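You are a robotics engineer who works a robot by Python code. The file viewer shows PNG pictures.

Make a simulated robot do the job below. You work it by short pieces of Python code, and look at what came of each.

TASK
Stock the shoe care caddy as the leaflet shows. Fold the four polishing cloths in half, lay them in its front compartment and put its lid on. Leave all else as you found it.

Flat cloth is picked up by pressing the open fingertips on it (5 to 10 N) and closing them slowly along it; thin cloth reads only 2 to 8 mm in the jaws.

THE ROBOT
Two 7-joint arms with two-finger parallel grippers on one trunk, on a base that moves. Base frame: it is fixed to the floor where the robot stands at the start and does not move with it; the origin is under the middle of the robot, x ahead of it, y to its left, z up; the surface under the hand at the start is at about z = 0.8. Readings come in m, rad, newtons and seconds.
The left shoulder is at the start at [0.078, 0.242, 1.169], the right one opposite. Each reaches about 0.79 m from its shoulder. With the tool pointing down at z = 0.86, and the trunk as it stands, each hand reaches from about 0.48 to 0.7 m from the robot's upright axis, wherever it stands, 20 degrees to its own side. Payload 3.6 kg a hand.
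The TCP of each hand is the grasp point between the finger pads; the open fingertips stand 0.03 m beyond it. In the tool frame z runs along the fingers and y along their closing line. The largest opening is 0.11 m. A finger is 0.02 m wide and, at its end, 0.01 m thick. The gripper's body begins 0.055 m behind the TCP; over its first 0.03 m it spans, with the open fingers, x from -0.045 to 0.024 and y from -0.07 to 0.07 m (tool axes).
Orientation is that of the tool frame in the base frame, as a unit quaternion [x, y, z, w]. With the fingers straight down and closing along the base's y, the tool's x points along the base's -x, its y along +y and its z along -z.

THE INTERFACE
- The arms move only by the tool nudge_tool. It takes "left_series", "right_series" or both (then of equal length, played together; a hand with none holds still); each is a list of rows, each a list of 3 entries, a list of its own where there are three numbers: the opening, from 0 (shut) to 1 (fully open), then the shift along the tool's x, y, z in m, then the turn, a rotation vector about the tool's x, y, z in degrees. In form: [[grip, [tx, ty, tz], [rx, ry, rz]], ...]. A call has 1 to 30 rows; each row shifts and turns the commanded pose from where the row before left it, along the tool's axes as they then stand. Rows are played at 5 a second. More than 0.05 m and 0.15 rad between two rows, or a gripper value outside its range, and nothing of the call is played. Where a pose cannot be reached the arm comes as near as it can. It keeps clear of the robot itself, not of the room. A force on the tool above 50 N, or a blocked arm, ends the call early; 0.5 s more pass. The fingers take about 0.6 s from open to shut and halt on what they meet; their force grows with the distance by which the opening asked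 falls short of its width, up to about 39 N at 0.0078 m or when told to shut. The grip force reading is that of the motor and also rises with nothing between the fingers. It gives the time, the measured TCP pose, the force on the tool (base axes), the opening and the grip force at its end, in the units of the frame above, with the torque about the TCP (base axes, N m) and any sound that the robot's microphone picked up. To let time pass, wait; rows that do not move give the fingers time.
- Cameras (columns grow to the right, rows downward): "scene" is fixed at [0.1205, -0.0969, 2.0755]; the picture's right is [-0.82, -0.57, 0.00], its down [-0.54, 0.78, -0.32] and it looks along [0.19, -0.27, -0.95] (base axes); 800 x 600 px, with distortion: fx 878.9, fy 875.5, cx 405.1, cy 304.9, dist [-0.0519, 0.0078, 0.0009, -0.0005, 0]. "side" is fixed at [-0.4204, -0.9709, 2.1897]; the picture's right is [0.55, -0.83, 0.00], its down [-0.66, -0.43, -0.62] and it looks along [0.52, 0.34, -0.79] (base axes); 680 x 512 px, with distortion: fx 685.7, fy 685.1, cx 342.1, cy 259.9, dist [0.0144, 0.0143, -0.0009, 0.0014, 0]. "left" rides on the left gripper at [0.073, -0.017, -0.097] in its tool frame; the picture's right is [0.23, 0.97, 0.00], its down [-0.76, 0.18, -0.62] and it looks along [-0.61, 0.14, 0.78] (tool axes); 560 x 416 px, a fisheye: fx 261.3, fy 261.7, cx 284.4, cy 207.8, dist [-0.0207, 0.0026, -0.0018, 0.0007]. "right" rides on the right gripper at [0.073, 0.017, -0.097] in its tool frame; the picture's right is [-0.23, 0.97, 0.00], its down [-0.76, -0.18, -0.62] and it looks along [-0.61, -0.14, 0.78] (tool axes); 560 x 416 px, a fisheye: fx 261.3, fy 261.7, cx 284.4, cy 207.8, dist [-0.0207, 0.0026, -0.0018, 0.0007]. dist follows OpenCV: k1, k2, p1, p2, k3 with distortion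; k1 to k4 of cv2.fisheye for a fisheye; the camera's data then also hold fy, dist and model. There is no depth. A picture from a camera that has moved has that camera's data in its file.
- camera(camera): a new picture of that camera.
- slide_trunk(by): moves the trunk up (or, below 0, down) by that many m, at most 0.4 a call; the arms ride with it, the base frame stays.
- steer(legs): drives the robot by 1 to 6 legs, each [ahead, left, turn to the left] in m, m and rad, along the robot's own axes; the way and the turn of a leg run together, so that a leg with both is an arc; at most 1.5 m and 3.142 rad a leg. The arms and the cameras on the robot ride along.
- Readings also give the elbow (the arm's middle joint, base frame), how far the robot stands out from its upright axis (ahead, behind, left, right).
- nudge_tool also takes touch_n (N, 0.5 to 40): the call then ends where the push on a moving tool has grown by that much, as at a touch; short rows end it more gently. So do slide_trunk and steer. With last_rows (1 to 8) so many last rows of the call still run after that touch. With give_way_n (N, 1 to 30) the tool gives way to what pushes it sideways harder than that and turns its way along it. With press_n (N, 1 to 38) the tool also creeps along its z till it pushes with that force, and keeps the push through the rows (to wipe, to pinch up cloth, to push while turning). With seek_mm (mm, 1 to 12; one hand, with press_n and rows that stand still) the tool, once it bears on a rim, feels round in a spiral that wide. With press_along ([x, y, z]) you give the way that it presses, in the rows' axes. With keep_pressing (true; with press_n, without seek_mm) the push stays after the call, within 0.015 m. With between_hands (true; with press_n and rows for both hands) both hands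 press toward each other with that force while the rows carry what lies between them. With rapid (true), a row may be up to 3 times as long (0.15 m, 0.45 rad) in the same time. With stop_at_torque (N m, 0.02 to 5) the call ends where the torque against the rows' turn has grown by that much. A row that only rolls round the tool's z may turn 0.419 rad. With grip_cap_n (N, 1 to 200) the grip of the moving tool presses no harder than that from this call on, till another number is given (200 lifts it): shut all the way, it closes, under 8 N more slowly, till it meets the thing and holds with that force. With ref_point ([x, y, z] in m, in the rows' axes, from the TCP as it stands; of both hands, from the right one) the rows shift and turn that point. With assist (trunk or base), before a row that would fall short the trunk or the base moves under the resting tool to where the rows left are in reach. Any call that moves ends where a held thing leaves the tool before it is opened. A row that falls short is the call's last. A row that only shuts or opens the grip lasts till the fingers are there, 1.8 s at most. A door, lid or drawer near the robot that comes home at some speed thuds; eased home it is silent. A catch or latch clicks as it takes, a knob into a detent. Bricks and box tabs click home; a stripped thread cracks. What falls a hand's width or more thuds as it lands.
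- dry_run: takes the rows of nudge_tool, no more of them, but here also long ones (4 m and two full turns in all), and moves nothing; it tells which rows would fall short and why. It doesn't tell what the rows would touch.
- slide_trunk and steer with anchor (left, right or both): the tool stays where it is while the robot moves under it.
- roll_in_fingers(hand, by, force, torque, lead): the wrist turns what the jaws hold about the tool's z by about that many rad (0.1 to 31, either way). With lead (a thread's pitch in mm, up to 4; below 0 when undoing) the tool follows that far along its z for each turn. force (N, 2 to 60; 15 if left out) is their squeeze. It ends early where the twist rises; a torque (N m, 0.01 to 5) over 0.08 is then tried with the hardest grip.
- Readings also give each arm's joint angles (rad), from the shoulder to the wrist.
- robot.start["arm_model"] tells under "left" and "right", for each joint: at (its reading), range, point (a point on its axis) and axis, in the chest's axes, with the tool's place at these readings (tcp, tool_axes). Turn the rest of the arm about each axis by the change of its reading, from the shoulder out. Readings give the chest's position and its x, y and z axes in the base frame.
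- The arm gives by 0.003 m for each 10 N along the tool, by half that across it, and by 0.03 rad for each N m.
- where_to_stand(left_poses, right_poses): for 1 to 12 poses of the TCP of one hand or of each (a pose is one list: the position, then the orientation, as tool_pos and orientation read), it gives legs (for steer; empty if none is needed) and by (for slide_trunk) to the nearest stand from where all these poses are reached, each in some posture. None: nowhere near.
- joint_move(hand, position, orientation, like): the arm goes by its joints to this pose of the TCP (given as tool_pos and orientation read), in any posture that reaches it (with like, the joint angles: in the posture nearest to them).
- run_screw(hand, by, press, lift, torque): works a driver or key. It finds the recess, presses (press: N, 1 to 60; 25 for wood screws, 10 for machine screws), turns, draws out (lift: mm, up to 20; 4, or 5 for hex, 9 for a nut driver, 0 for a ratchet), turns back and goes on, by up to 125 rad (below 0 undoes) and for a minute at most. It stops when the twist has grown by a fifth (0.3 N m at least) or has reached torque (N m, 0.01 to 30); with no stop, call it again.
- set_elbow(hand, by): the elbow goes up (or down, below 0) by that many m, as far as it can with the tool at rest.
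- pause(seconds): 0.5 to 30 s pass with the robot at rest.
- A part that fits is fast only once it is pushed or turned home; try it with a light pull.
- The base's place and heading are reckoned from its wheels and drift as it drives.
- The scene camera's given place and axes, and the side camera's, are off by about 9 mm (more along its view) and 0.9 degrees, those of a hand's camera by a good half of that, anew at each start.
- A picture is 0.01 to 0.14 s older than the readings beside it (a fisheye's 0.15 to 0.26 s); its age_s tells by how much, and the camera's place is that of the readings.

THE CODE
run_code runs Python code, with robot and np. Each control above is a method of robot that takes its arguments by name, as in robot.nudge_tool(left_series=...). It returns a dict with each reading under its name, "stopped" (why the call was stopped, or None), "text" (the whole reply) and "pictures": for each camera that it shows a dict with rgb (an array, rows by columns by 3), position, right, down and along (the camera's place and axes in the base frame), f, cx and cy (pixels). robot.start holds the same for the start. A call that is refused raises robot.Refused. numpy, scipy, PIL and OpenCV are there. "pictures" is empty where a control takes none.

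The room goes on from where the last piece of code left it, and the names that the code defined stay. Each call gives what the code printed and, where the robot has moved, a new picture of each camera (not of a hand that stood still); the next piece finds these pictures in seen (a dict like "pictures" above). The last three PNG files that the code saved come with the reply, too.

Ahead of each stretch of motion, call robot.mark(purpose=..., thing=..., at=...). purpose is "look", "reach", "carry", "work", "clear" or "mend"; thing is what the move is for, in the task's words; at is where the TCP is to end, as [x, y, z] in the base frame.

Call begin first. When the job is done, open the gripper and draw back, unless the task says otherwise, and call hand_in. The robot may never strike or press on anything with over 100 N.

Request:
begin()

```text
The code runs in /workdir/runs/start0.
clock: 0.0
left_tool_pos: [0.4057, -0.0529, 0.9861]
left_orientation: [0.001, 1.0, 0.002, -0.004]
left_ft_force: [0.0, 0.0, 0.0]
left_ft_torque: [0.0, 0.0, 0.0]
left_gripper_width: 0.11
left_gripper_force: 0.0
left_joint angles: [1.728, 0.075, -1.541, 1.693, 2.215, -1.955, 2.255]
left_elbow: [0.3912, 0.236, 1.1681]
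right_tool_pos: [0.2776, -0.3863, 1.0216]
right_orientation: [0.001, 1.0, -0.001, 0.004]
right_ft_force: [0.0, 0.0, 0.0]
right_ft_torque: [0.0, 0.0, 0.0]
right_gripper_width: 0.11
right_gripper_force: 0.0
right_joint angles: [0.463, 2.251, -0.476, 2.489, -1.538, 1.19, -2.918]
right_elbow: [0.0471, -0.4929, 1.354]
trunk travel left (down, up): [-0.285, 0.478]
robot x, y, heading: [-0.0032, 0.0009, -0.002]
stands out: [0.47, 0.27, 0.3, 0.57]
chest position: [0.0583, -0.0002, 1.1718]
chest axes: [[0.9869, 0.0, -0.1616], [0.0, 1.0, 0.0002], [0.1616, -0.0002, 0.9869]]
at 0 s; pictures: scene, right, left, side
```

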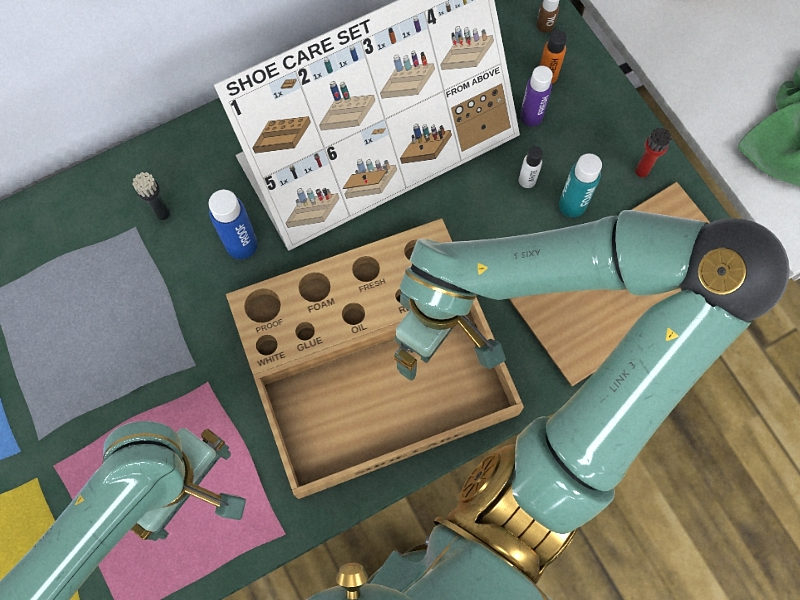

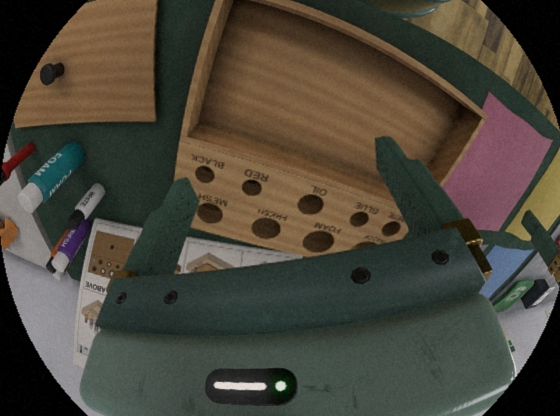

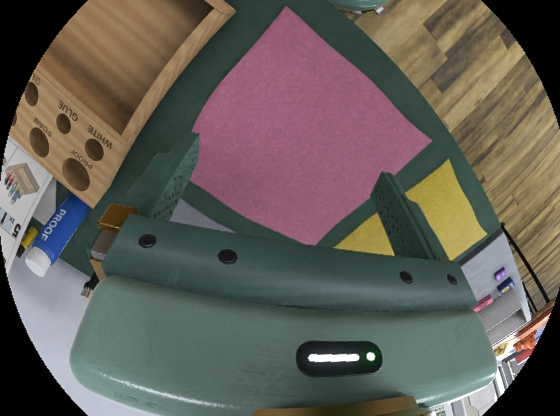

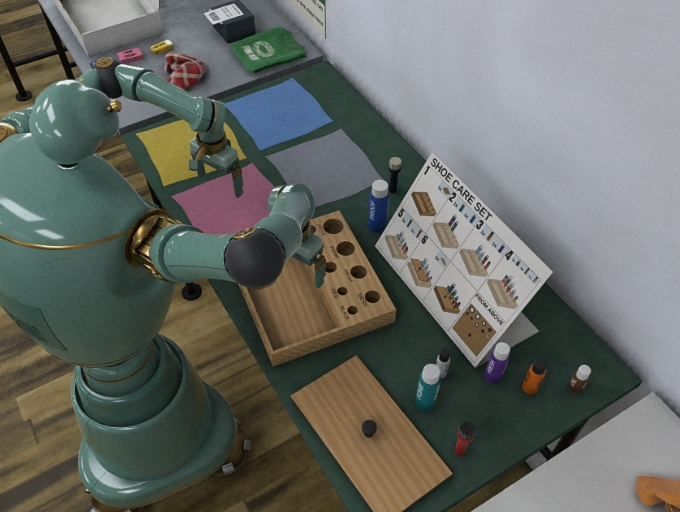

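```python
from PIL import Image
import cv2, os
print(robot.start.keys())
P=robot.start['pictures']
for k,v in P.items():
    print(k,{a:(b if a!='rgb' else b.shape) for a,b in v.items()})
def crop(pic,box,s,name):
    im=Image.fromarray(pic['rgb'] if isinstance(pic,dict) else pic).crop(box)
    im=im.resize((int(im.width*s),int(im.height*s)),Image.LANCZOS); im.save(name)
crop(P['scene'],(200,0,540,260),4,'a.png')
crop(P['side'],(360,140,600,380),5,'b.png')
crop(P['scene'],(480,0,720,240),4,'c.png')
print(robot.start['arm_model'])
print(os.listdir('.'))
```

```text
dict_keys(['stopped', 'text', 'clock', 'left_tool_pos', 'left_orientation', 'left_ft_force', 'left_ft_torque', 'left_gripper_width', 'left_gripper_force', 'left_joint angles', 'left_elbow', 'right_tool_pos', 'right_orientation', 'right_ft_force', 'right_ft_torque', 'right_gripper_width', 'right_gripper_force', 'right_joint angles', 'right_elbow', 'trunk travel left (down, up)', 'robot x, y, heading', 'stands out', 'chest position', 'chest axes', 'pictures', 'arm_model'])
scene {'position': array([ 0.1205, -0.0969,  2.0755]), 'right': array([-0.82  , -0.5724,  0.    ]), 'down': array([-0.5413,  0.7755, -0.3248]), 'along': array([ 0.1859, -0.2663, -0.9458]), 'f': 878.9, 'cx': 405.1, 'cy': 304.9, 'fy': 875.5, 'dist': array([-0.0519,  0.0078,  0.0009, -0.0005,  0.    ]), 'model': 'radial', 'age_s': 0.105, 'rgb': (600, 800, 3)}
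right {'position': array([ 0.2043, -0.3684,  1.1182]), 'right': array([0.2278, 0.9737, 0.0014]), 'down': array([ 0.7566, -0.1779,  0.6293]), 'along': array([ 0.6129, -0.1423, -0.7772]), 'f': 261.3, 'cx': 284.4, 'cy': 207.8, 'fy': 261.7, 'dist': array([-0.0207,  0.0026, -0.0018,  0.0007]), 'model': 'fisheye', 'age_s': 0.187, 'rgb': (416, 560, 3)}
left {'position': array([ 0.3332, -0.0707,  1.0827]), 'right': array([-0.2255,  0.9743,  0.0048]), 'down': array([0.7657, 0.1741, 0.6191]), 'along': array([ 0.6024,  0.1432, -0.7853]), 'f': 261.3, 'cx': 284.4, 'cy': 207.8, 'fy': 261.7, 'dist': array([-0.0207,  0.0026, -0.0018,  0.0007]), 'model': 'fisheye', 'age_s': 0.246, 'rgb': (416, 560, 3)}
side {'position': array([-0.4204, -0.9709,  2.1897]), 'right': array([ 0.5504, -0.8349,  0.    ]), 'down': array([-0.6567, -0.4329, -0.6176]), 'along': array([ 0.5156,  0.3399, -0.7865]), 'f': 685.7, 'cx': 342.1, 'cy': 259.9, 'fy': 685.1, 'dist': array([ 0.0144,  0.0143, -0.0009,  0.0014,  0.    ]), 'model': 'radial', 'age_s': 0.092, 'rgb': (512, 680, 3)}
{'left': {'at': [1.72823, 0.07418, -1.542, 1.69332, 2.21465, -1.95512, 2.25514], 'range': [[-1.15192, 2.96706], [-0.40143, 2.56563], [-2.56563, 2.56563], [0.03491, 2.51327], [-2.86234, 2.86234], [-2.86234, 2.86234], [-3.00197, 3.00197]], 'point': [[0.0194, 0.1739, 0.0002], [0.0194, 0.2419, 0.0001], [0.1116, 0.2489, 0.0148], [0.3287, 0.236, 0.0502], [0.3527, 0.1426, 0.0568], [0.3424, -0.0529, 0.0609], [0.351, -0.0528, 0.0066]], 'axis': [[0.0, -1.0, 0.0002], [-0.1573, 0.0002, 0.9876], [-0.9848, -0.0741, -0.1568], [0.1593, -0.0289, -0.9868], [0.0522, 0.9984, -0.0208], [-0.7394, 0.5478, 0.3913], [-0.1553, -0.0023, 0.9879]], 'slides': [False, False, False, False, False, False, False], 'tcp': [0.3719, -0.0525, -0.1268], 'tool_axes': [[-0.9879,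 0.0023, -0.1553], [0.0019, 1.0, 0.0027], [0.1553, 0.0023, -0.9879]]}, 'right': {'at': [0.46234, 2.25165, -0.47613, 2.48814, -1.53746, 1.18944, -2.91837], 'range': [[-1.15192, 2.96706], [-0.40143, 2.56563], [-2.56563, 2.56563], [0.03491, 2.51327], [-2.86234, 2.86234], [-2.86234, 2.86234], [-3.00197, 3.00197]], 'point': [[0.0194, -0.1734, 0.0002], [0.0194, -0.2415, 0.0002], [-0.0069, -0.3142, 0.053], [-0.0404, -0.4923, 0.1783], [0.0507, -0.4721, 0.1533], [0.208, -0.3856, 0.075], [0.2173, -0.3857, 0.0208]], 'axis': [[0.0, -1.0, 0.0002], [-0.8948, -0.0001, -0.4464], [-0.281, -0.7769, 0.5634], [0.1019, 0.5596, 0.8224], [0.8033, 0.4414, -0.3999], [-0.1031, 0.8439, -0.5264], [0.169, -0.0015, -0.9856]], 'slides': [False, False, False, False, False, False, False], 'tcp': [0.2402, -0.3859, -0.1123], 'tool_axes': [[-0.9856, 0.0013, -0.169], [0.0016, 1.0, -0.0012], [0.169, -0.0015, -0.9856]]}}
['now.json', '.link', '.new', 'a.png', '.mark', 'c.png', '.shown', 'printed.txt', 'pics', 'b.png']
at 0 s; pictures: a.png, b.png, c.png
```

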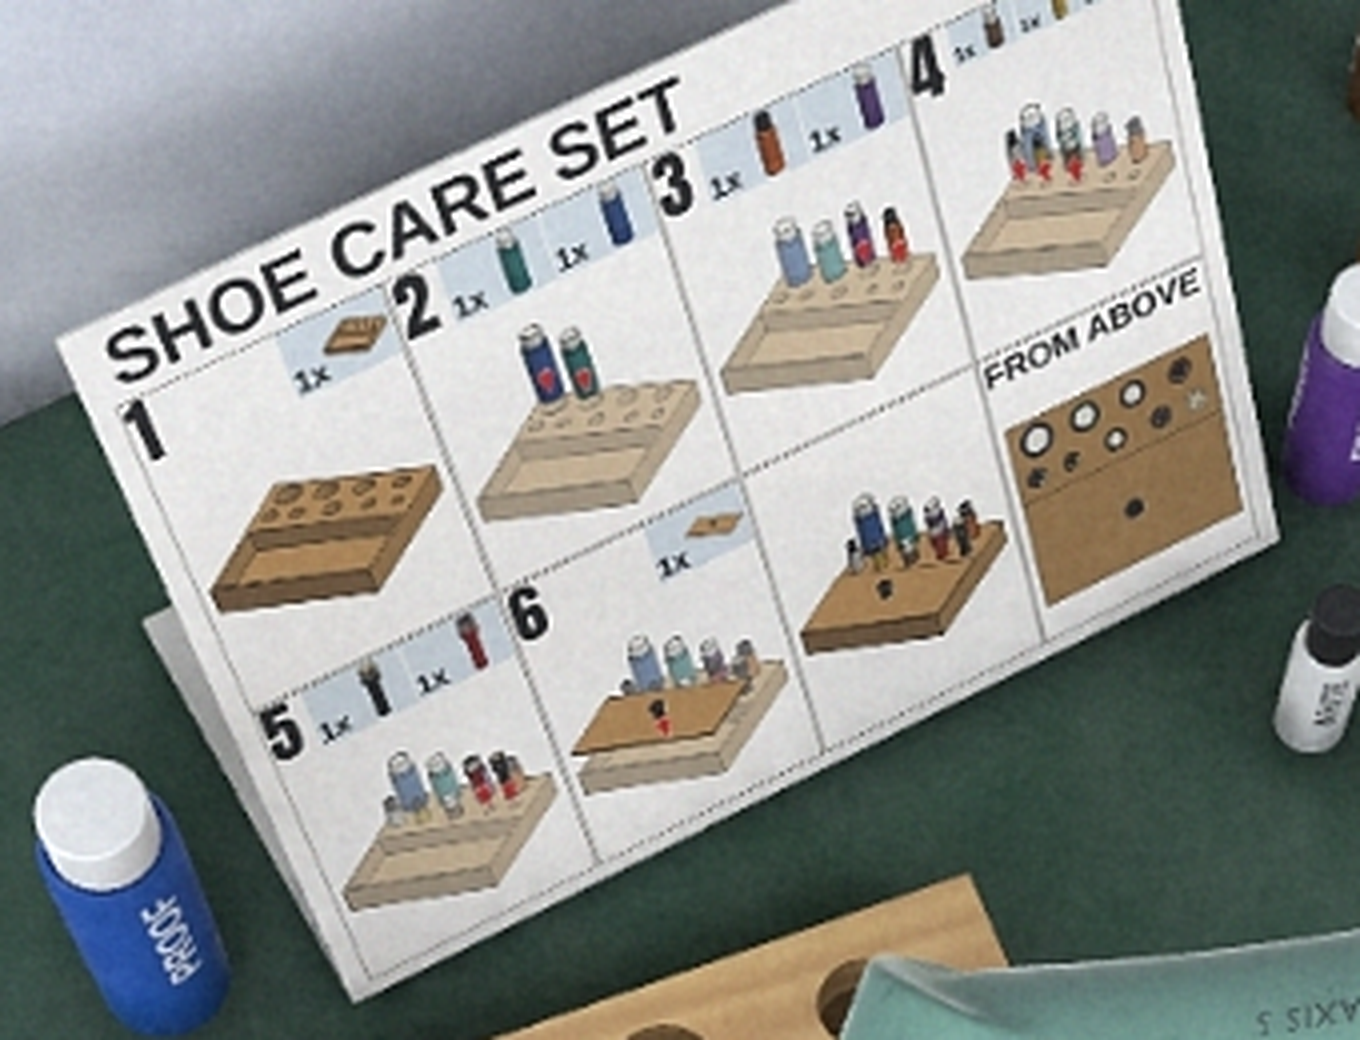

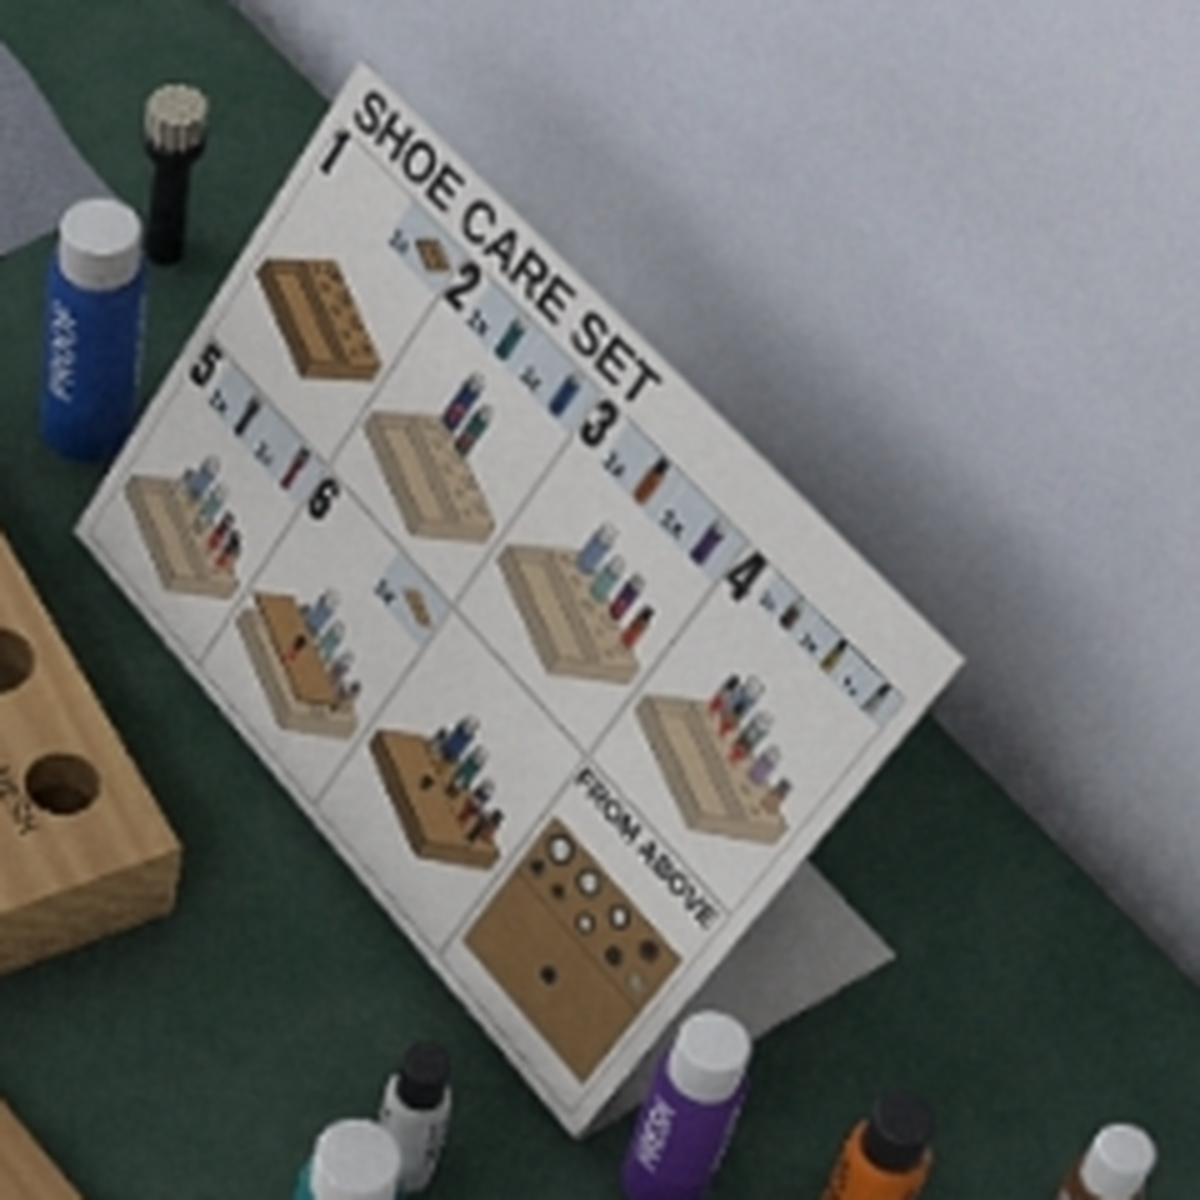

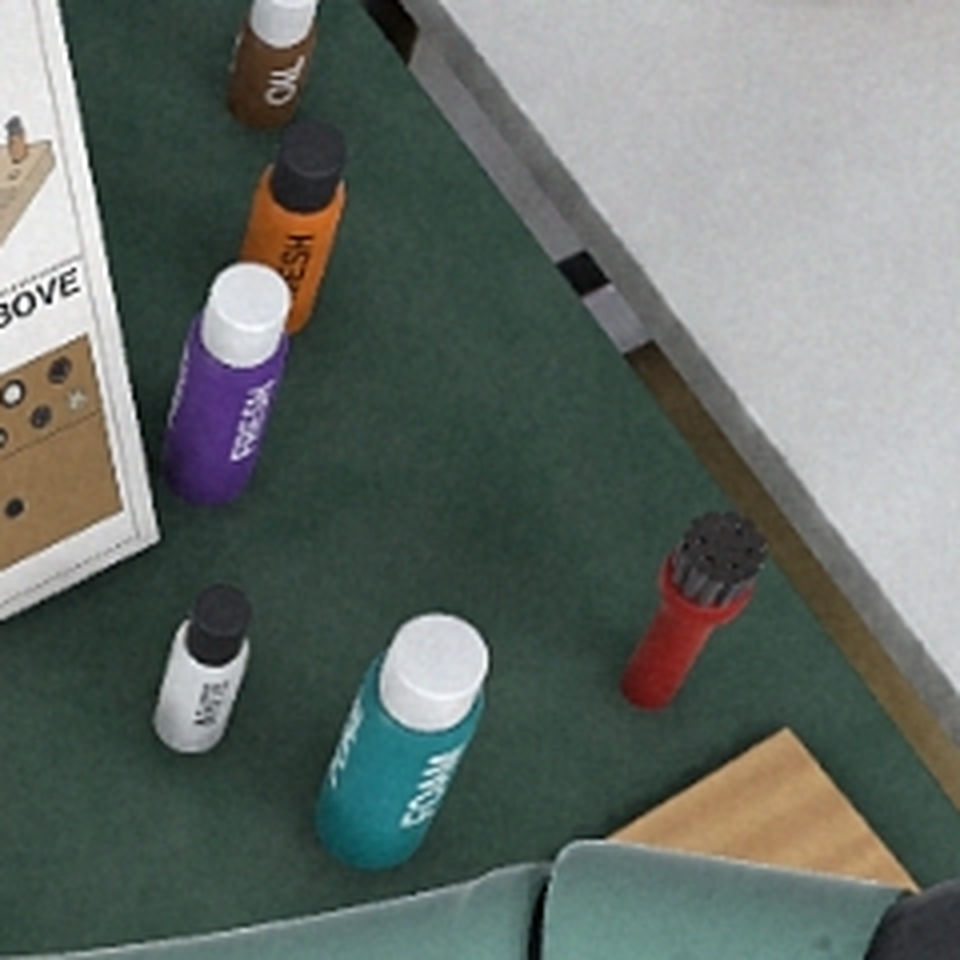

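```python
crop(P['left'],(0,140,160,320),6,'a.png')
crop(P['right'],(0,0,560,416),2.5,'b.png')
crop(P['side'],(100,40,460,400),3.5,'c.png')
```

```text
at 0 s; pictures: a.png, b.png, c.png
```

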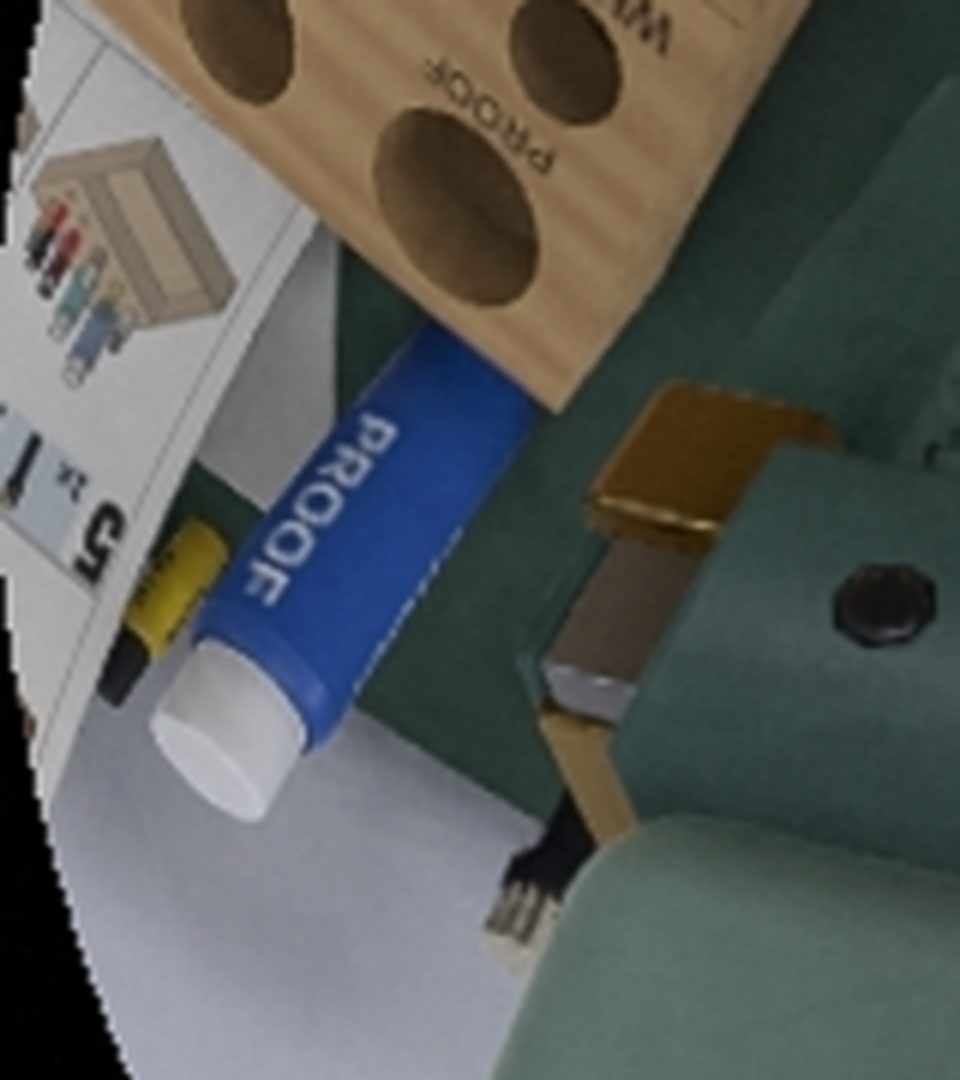

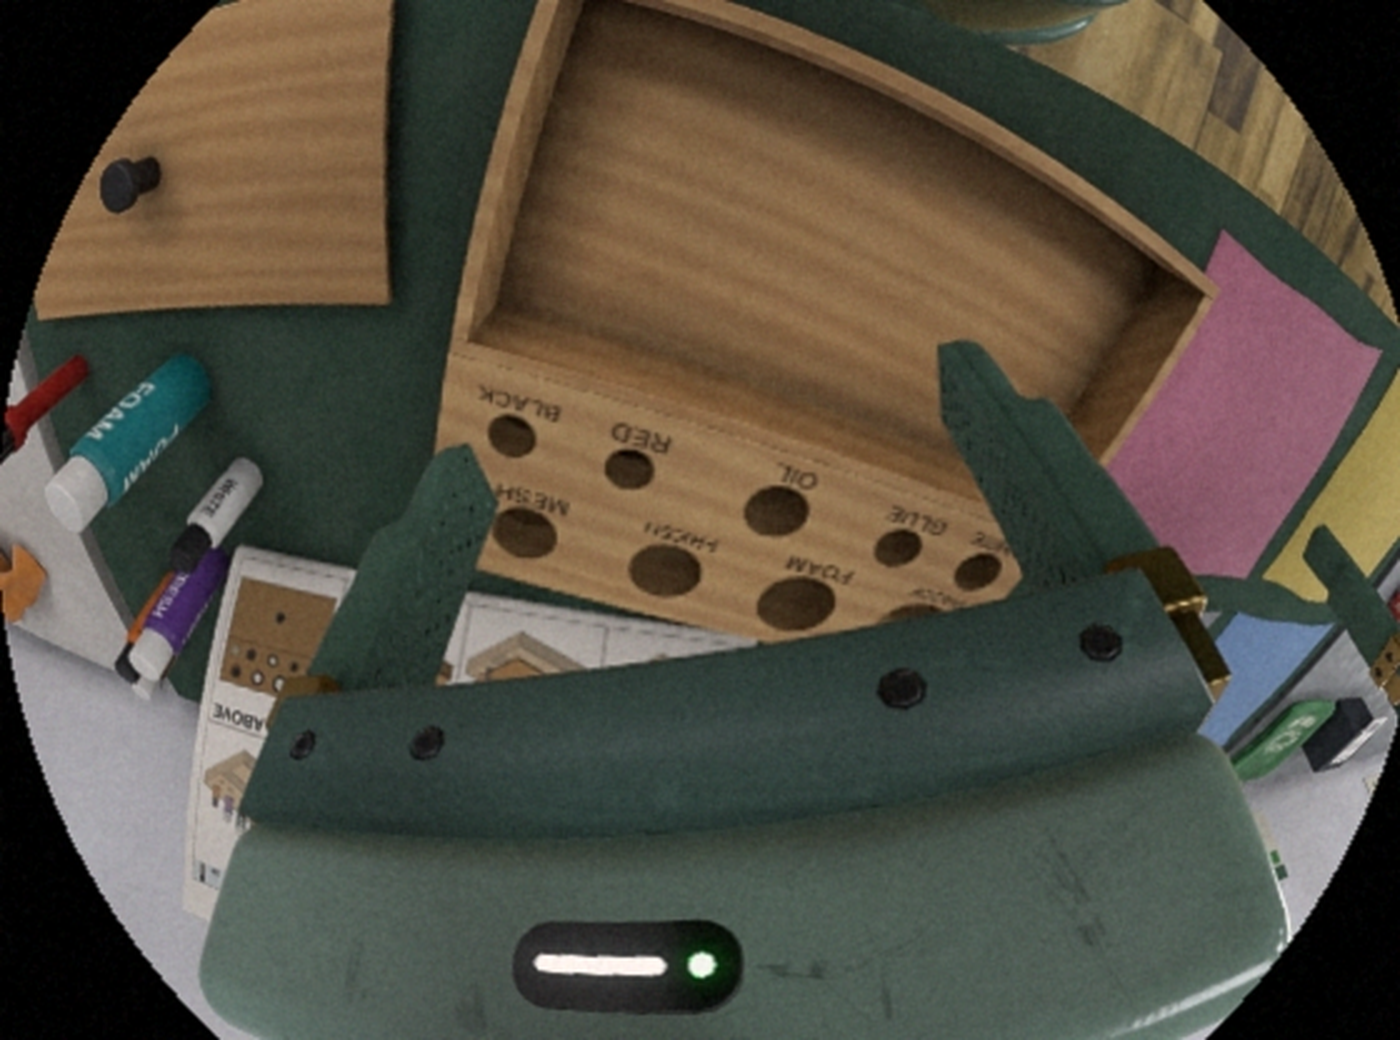

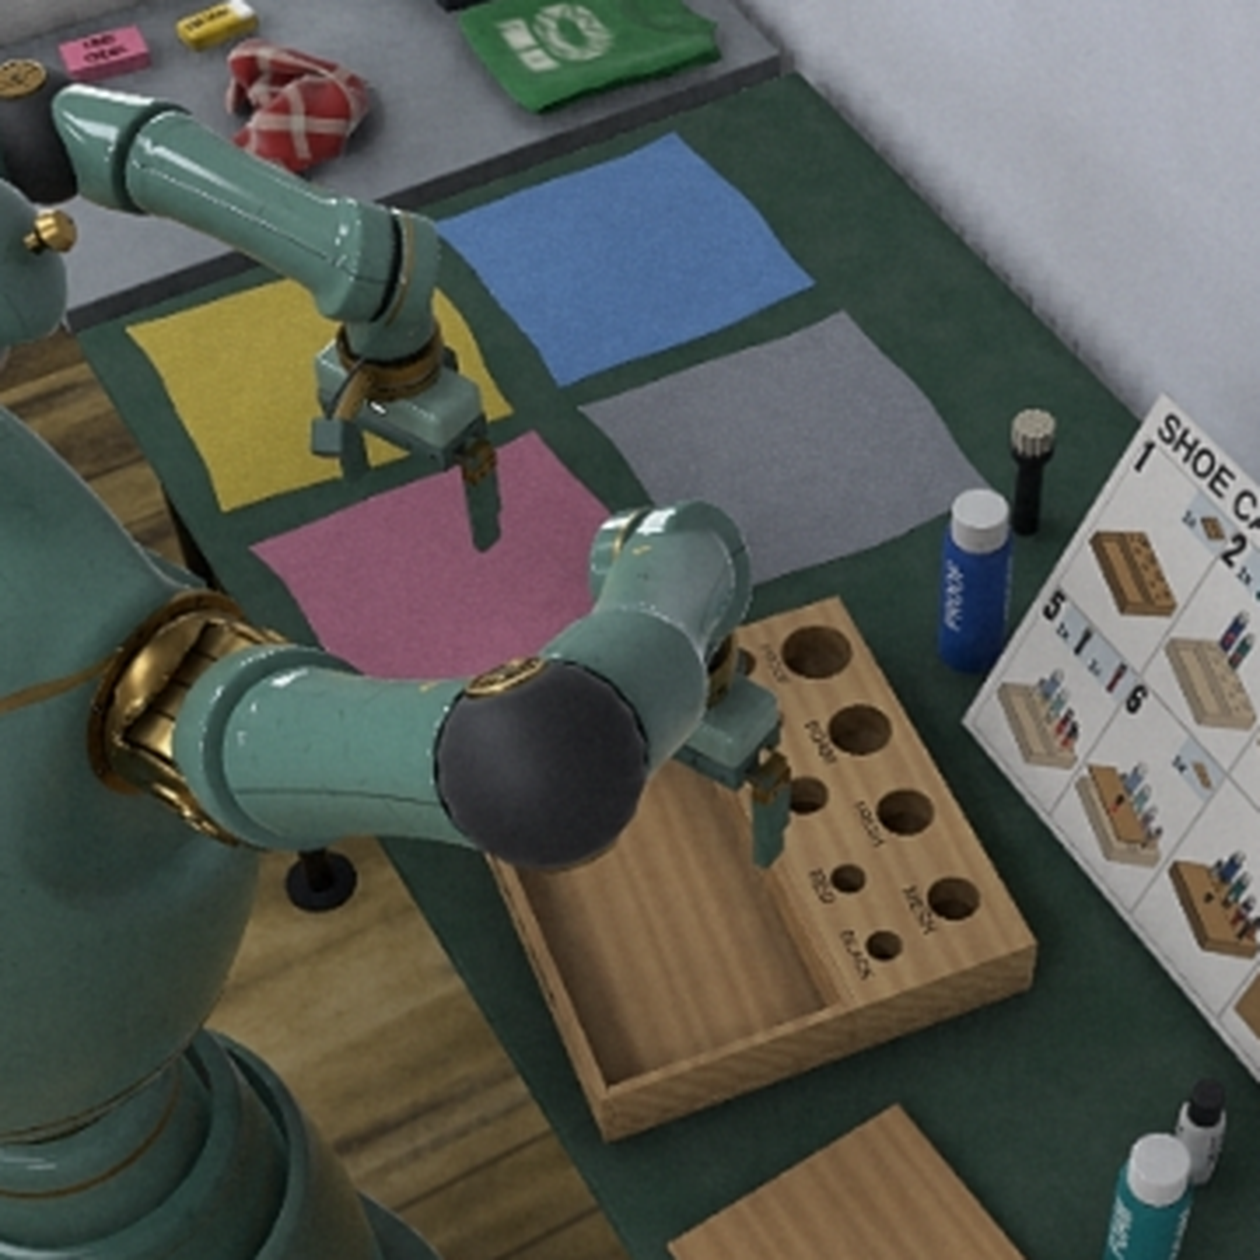

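```python
from scipy.spatial.transform import Rotation as Rot, Slerp
from scipy.optimize import least_squares
import copy, time
np.set_printoptions(precision=4,suppress=True,linewidth=160)
def Rc(c):
    R=np.array([c['right'],c['down'],c['along']],float)
    U,_,V=np.linalg.svd(R); return U@V
def Kc(c): return np.array([[c['f'],0,c['cx']],[0,c['fy'],c['cy']],[0,0,1.]])
def proj(c,X):
    X=np.atleast_2d(np.array(X,float)); Y=(X-c['position'])@Rc(c).T
    if c['model']=='fisheye':
        r=np.hypot(Y[:,0],Y[:,1]); th=np.arctan2(r,Y[:,2]); k=c['dist']
        td=th*(1+k[0]*th**2+k[1]*th**4+k[2]*th**6+k[3]*th**8); s=td/np.maximum(r,1e-9)
        return np.c_[c['f']*Y[:,0]*s+c['cx'],c['fy']*Y[:,1]*s+c['cy']]
    x=Y[:,0]/Y[:,2]; y=Y[:,1]/Y[:,2]; k1,k2,p1,p2,k3=c['dist']; r2=x*x+y*y
    d=1+k1*r2+k2*r2**2+k3*r2**3
    xd=x*d+2*p1*x*y+p2*(r2+2*x*x); yd=y*d+p1*(r2+2*y*y)+2*p2*x*y
    return np.c_[c['f']*xd+c['cx'],c['fy']*yd+c['cy']]
def ray(c,uv):
    u,v=uv
    if c['model']=='fisheye':
        x=(u-c['cx'])/c['f']; y=(v-c['cy'])/c['fy']; td=np.hypot(x,y); th=td; k=c['dist']
        for _ in range(20): th=td/(1+k[0]*th**2+k[1]*th**4+k[2]*th**6+k[3]*th**8)
        d=np.array([x/td*np.sin(th),y/td*np.sin(th),np.cos(th)])
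    else:
        p=cv2.undistortPoints(np.array([[[u,v]]],float),Kc(c),np.array(c['dist'],float))[0,0]
        d=np.array([p[0],p[1],1.]); d/=np.linalg.norm(d)
    return Rc(c).T@d
def onz(c,uv,z):
    d=ray(c,uv); return c['position']+d*(z-c['position'][2])/d[2]
def tri(obs):
    A=np.zeros((3,3));b=np.zeros(3)
    for c,uv in obs:
        d=ray(c,uv);M=np.eye(3)-np.outer(d,d);A+=M;b+=M@c['position']
    X=np.linalg.solve(A,b)
    return X,[np.round(proj(c,X)[0]-uv,1) for c,uv in obs]
def avg(cam,n=8):
    ims=[robot.camera(camera=cam)['pictures'][cam] for _ in range(n)]
    c=dict(ims[-1]); c['rgb']=np.mean([i['rgb'].astype(float) for i in ims],0).round().astype(np.uint8); return c
def zoom(pic,box,s,name=None,step=10,pts=None,gain=1.0):
    im=pic['rgb'] if isinstance(pic,dict) else pic
    x0,y0,x1,y1=[int(round(b)) for b in box]
    M=np.array([[s,0,-(x0-0.5)*s-0.5],[0,s,-(y0-0.5)*s-0.5]],float)
    o=cv2.warpAffine(im,M,(int((x1-x0)*s),int((y1-y0)*s)),flags=cv2.INTER_CUBIC)
    if gain!=1: o=(255*(o/255.)**(1/gain)).astype(np.uint8)
    o=np.ascontiguousarray(o)
    if step:
        for x in range(int(np.ceil(x0/step)*step),x1,step):
            X=int(round(M[0,0]*x+M[0,2])); cv2.line(o,(X,0),(X,8),(255,255,0),1); cv2.putText(o,str(x),(X-12,20),0,0.4,(255,255,0),1)
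            for y in range(int(np.ceil(y0/step)*step),y1,step):
                Y=int(round(M[1,1]*y+M[1,2])); cv2.circle(o,(X,Y),1,(255,255,0),-1)
        for y in range(int(np.ceil(y0/step)*step),y1,step):
            Y=int(round(M[1,1]*y+M[1,2])); cv2.line(o,(0,Y),(8,Y),(255,255,0),1); cv2.putText(o,str(y),(10,Y+4),0,0.4,(255,255,0),1)
    if pts is not None:
        for p in pts:
            q=M@np.array([p[0],p[1],1]); cv2.circle(o,(int(round(q[0])),int(round(q[1]))),1,(255,0,0),-1)
    if name: Image.fromarray(o).save(name)
    return o
S0={k:avg(k,10) for k in ['scene','side','left','right']}
zoom(S0['scene'],(210,200,540,510),4,'a.png',20)
zoom(S0['side'],(230,195,470,512),4,'b.png',20,gain=1.3)
zoom(S0['scene'],(215,0,525,255),5,'c.png',0)
```

```text
at 0 s; pictures: a.png, b.png, c.png
```

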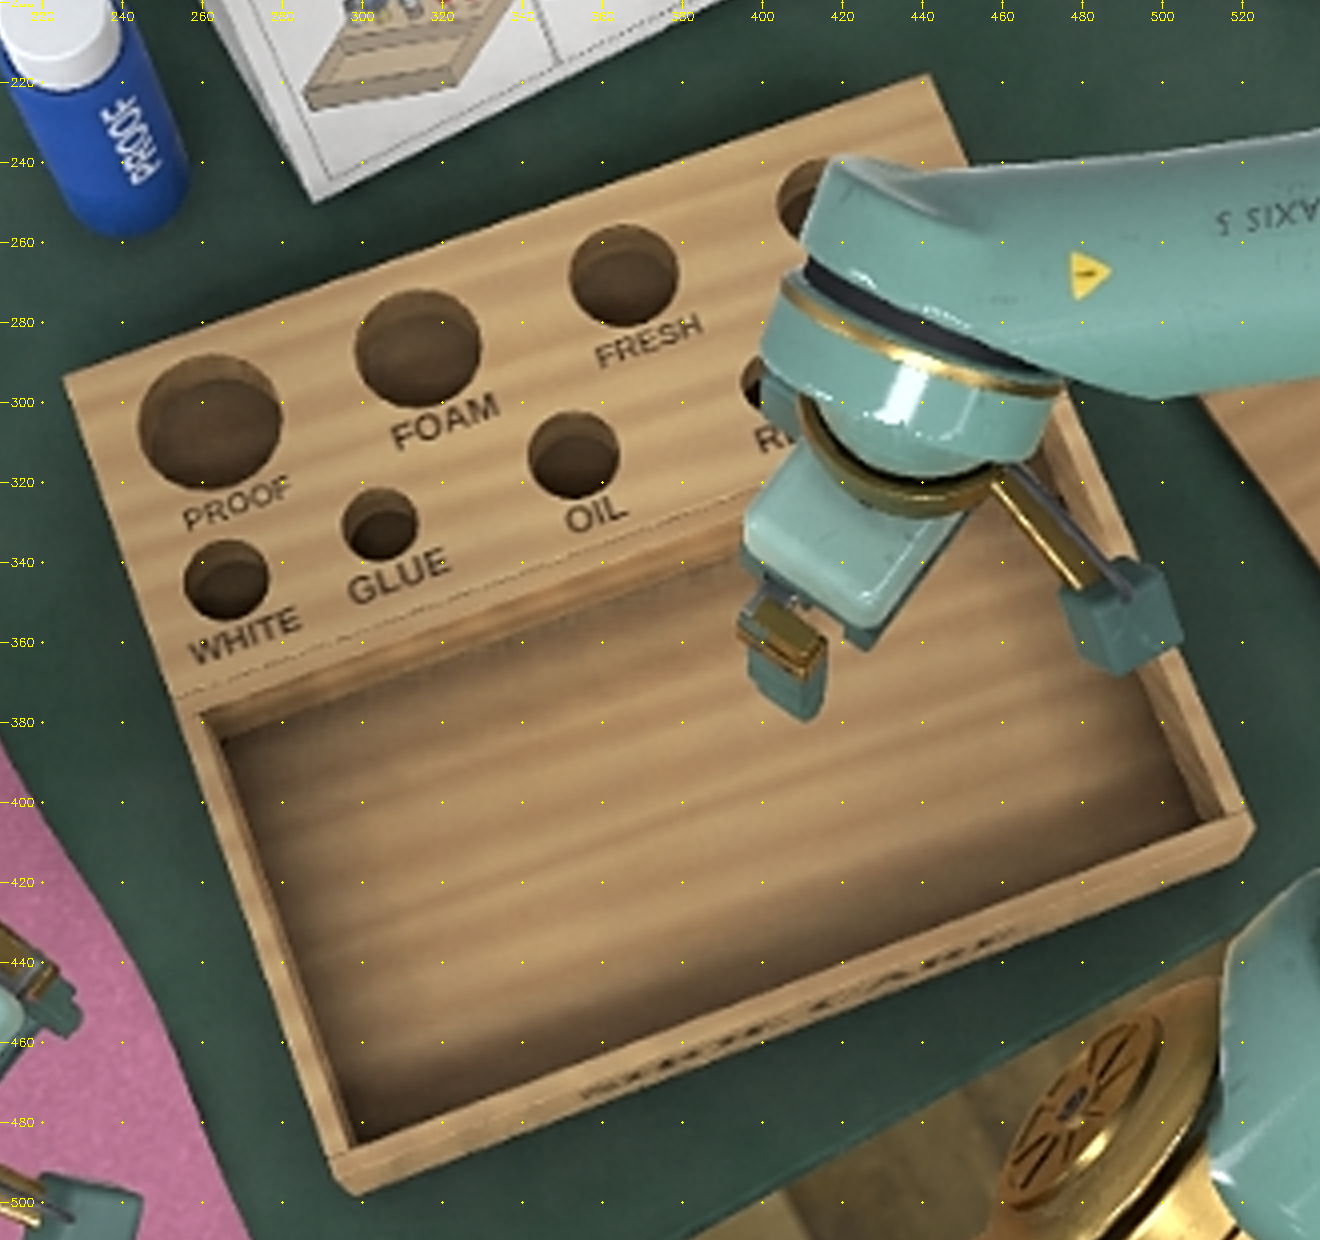

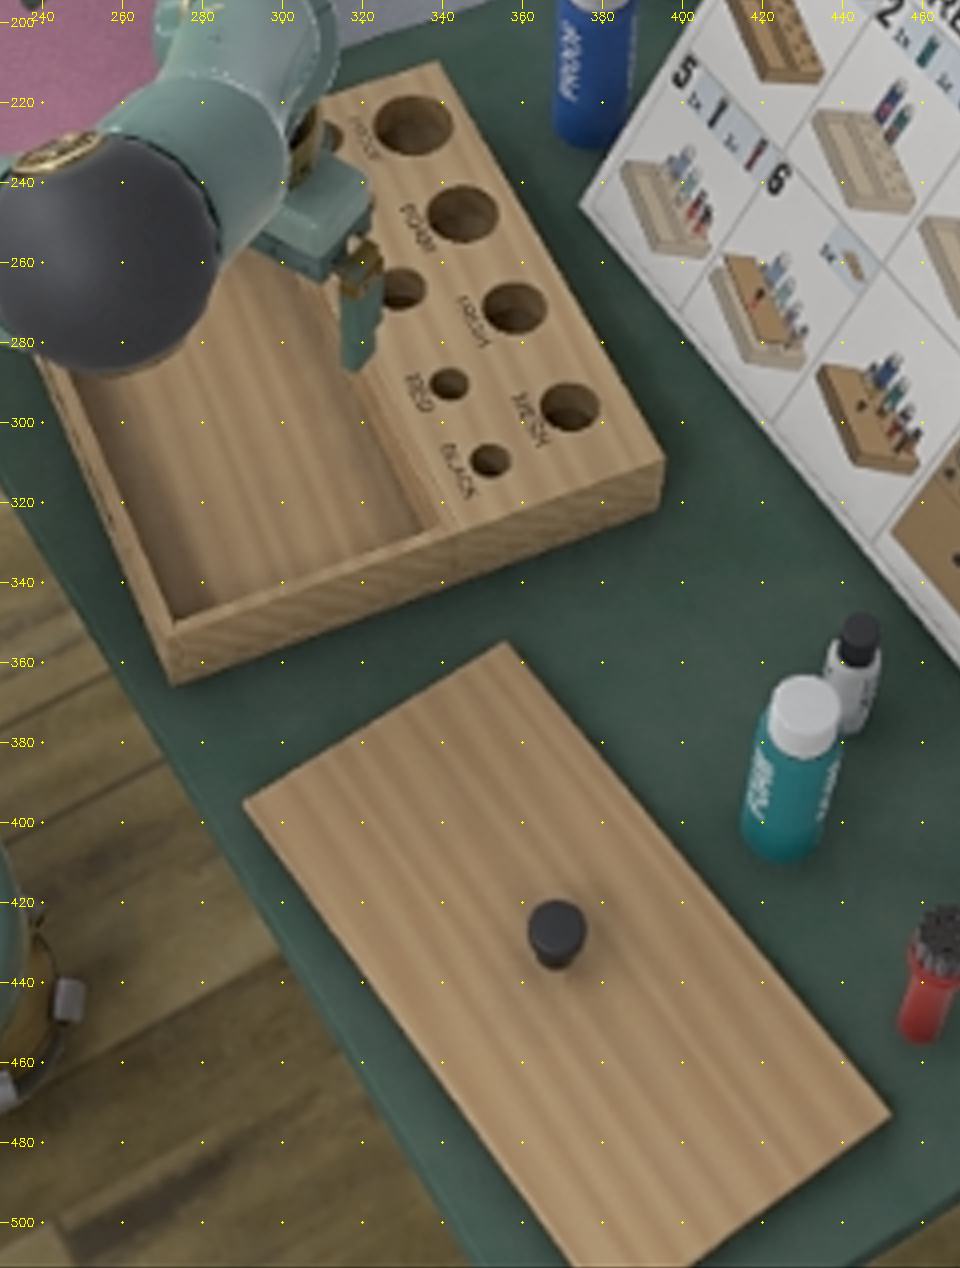

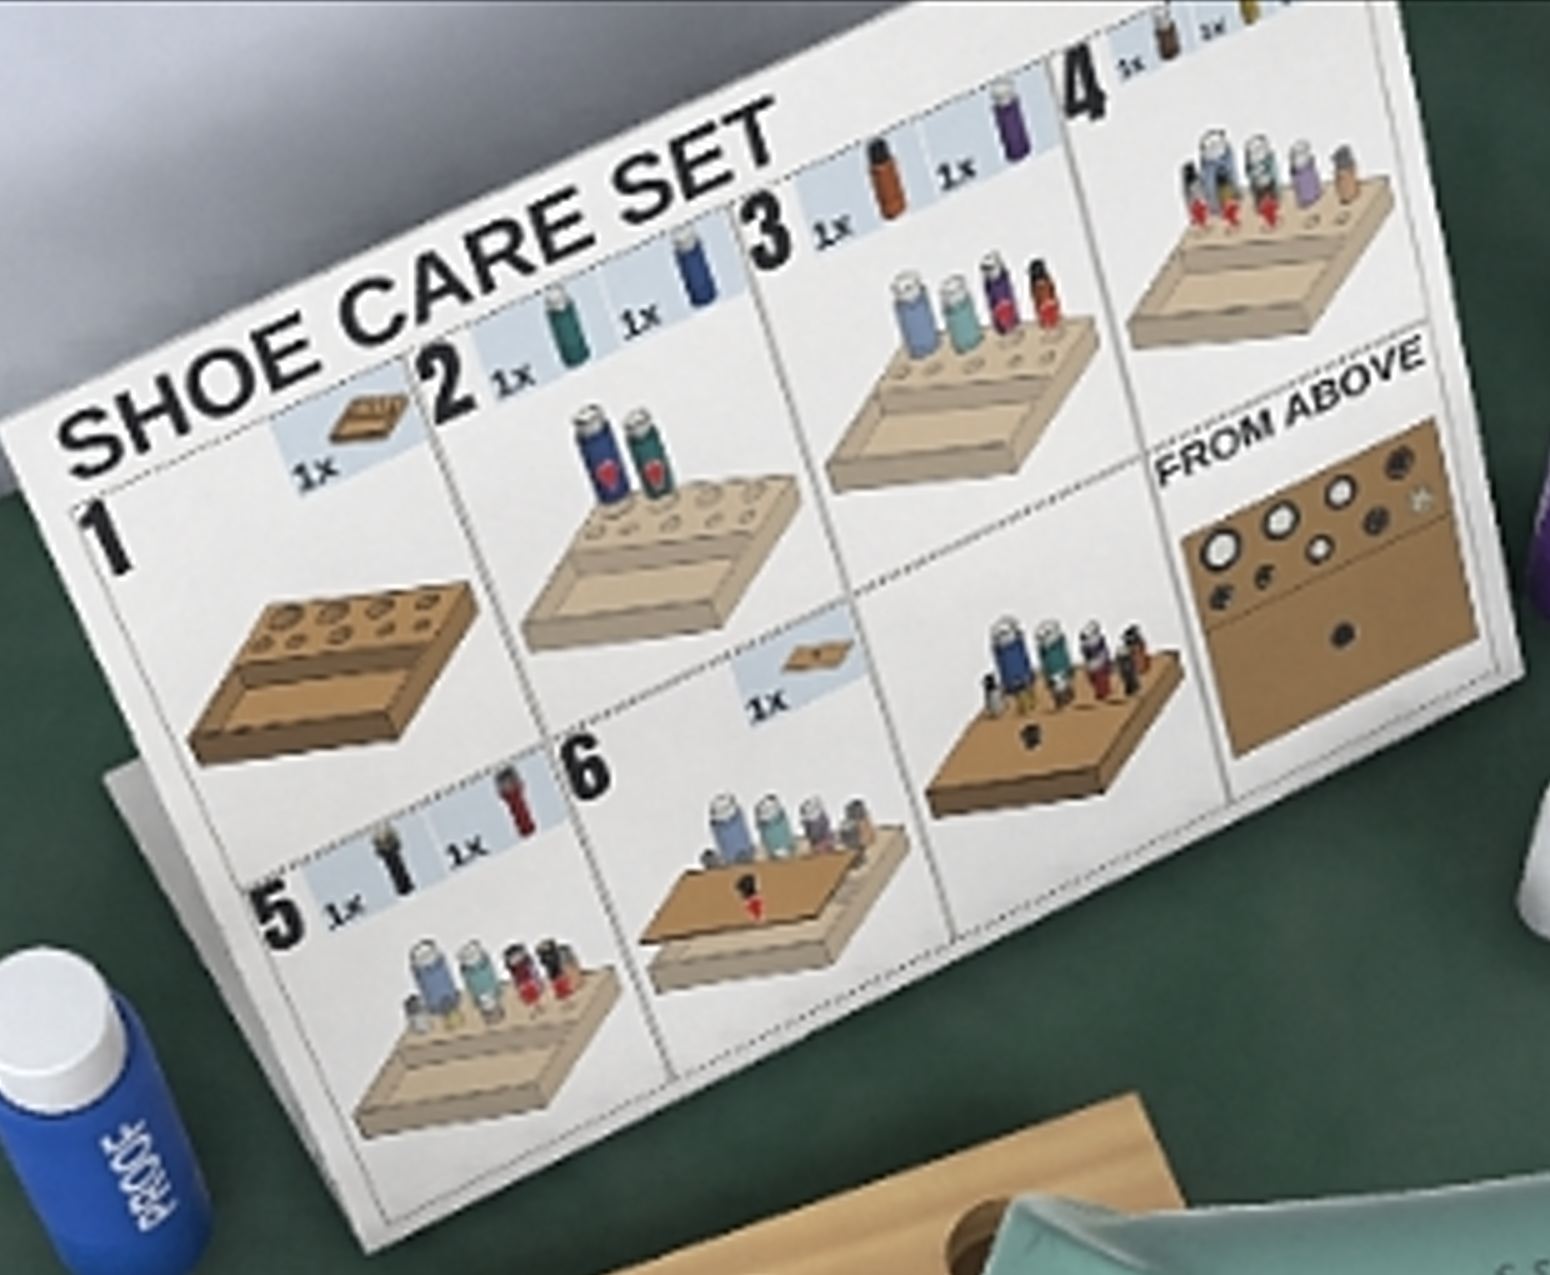

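```python
zoom(S0['side'],(400,320,660,480),5,'a.png',10,gain=1.3)
zoom(S0['scene'],(490,0,730,240),5,'b.png',10,gain=1.2)
a=zoom(S0['scene'],(115,155,300,275),5,None,10,gain=1.2); b=zoom(S0['side'],(320,120,505,260),5,None,10,gain=1.3)
Image.fromarray(np.vstack([a,b])).save('c.png')
```

```text
at 0 s; pictures: a.png, b.png, c.png
```

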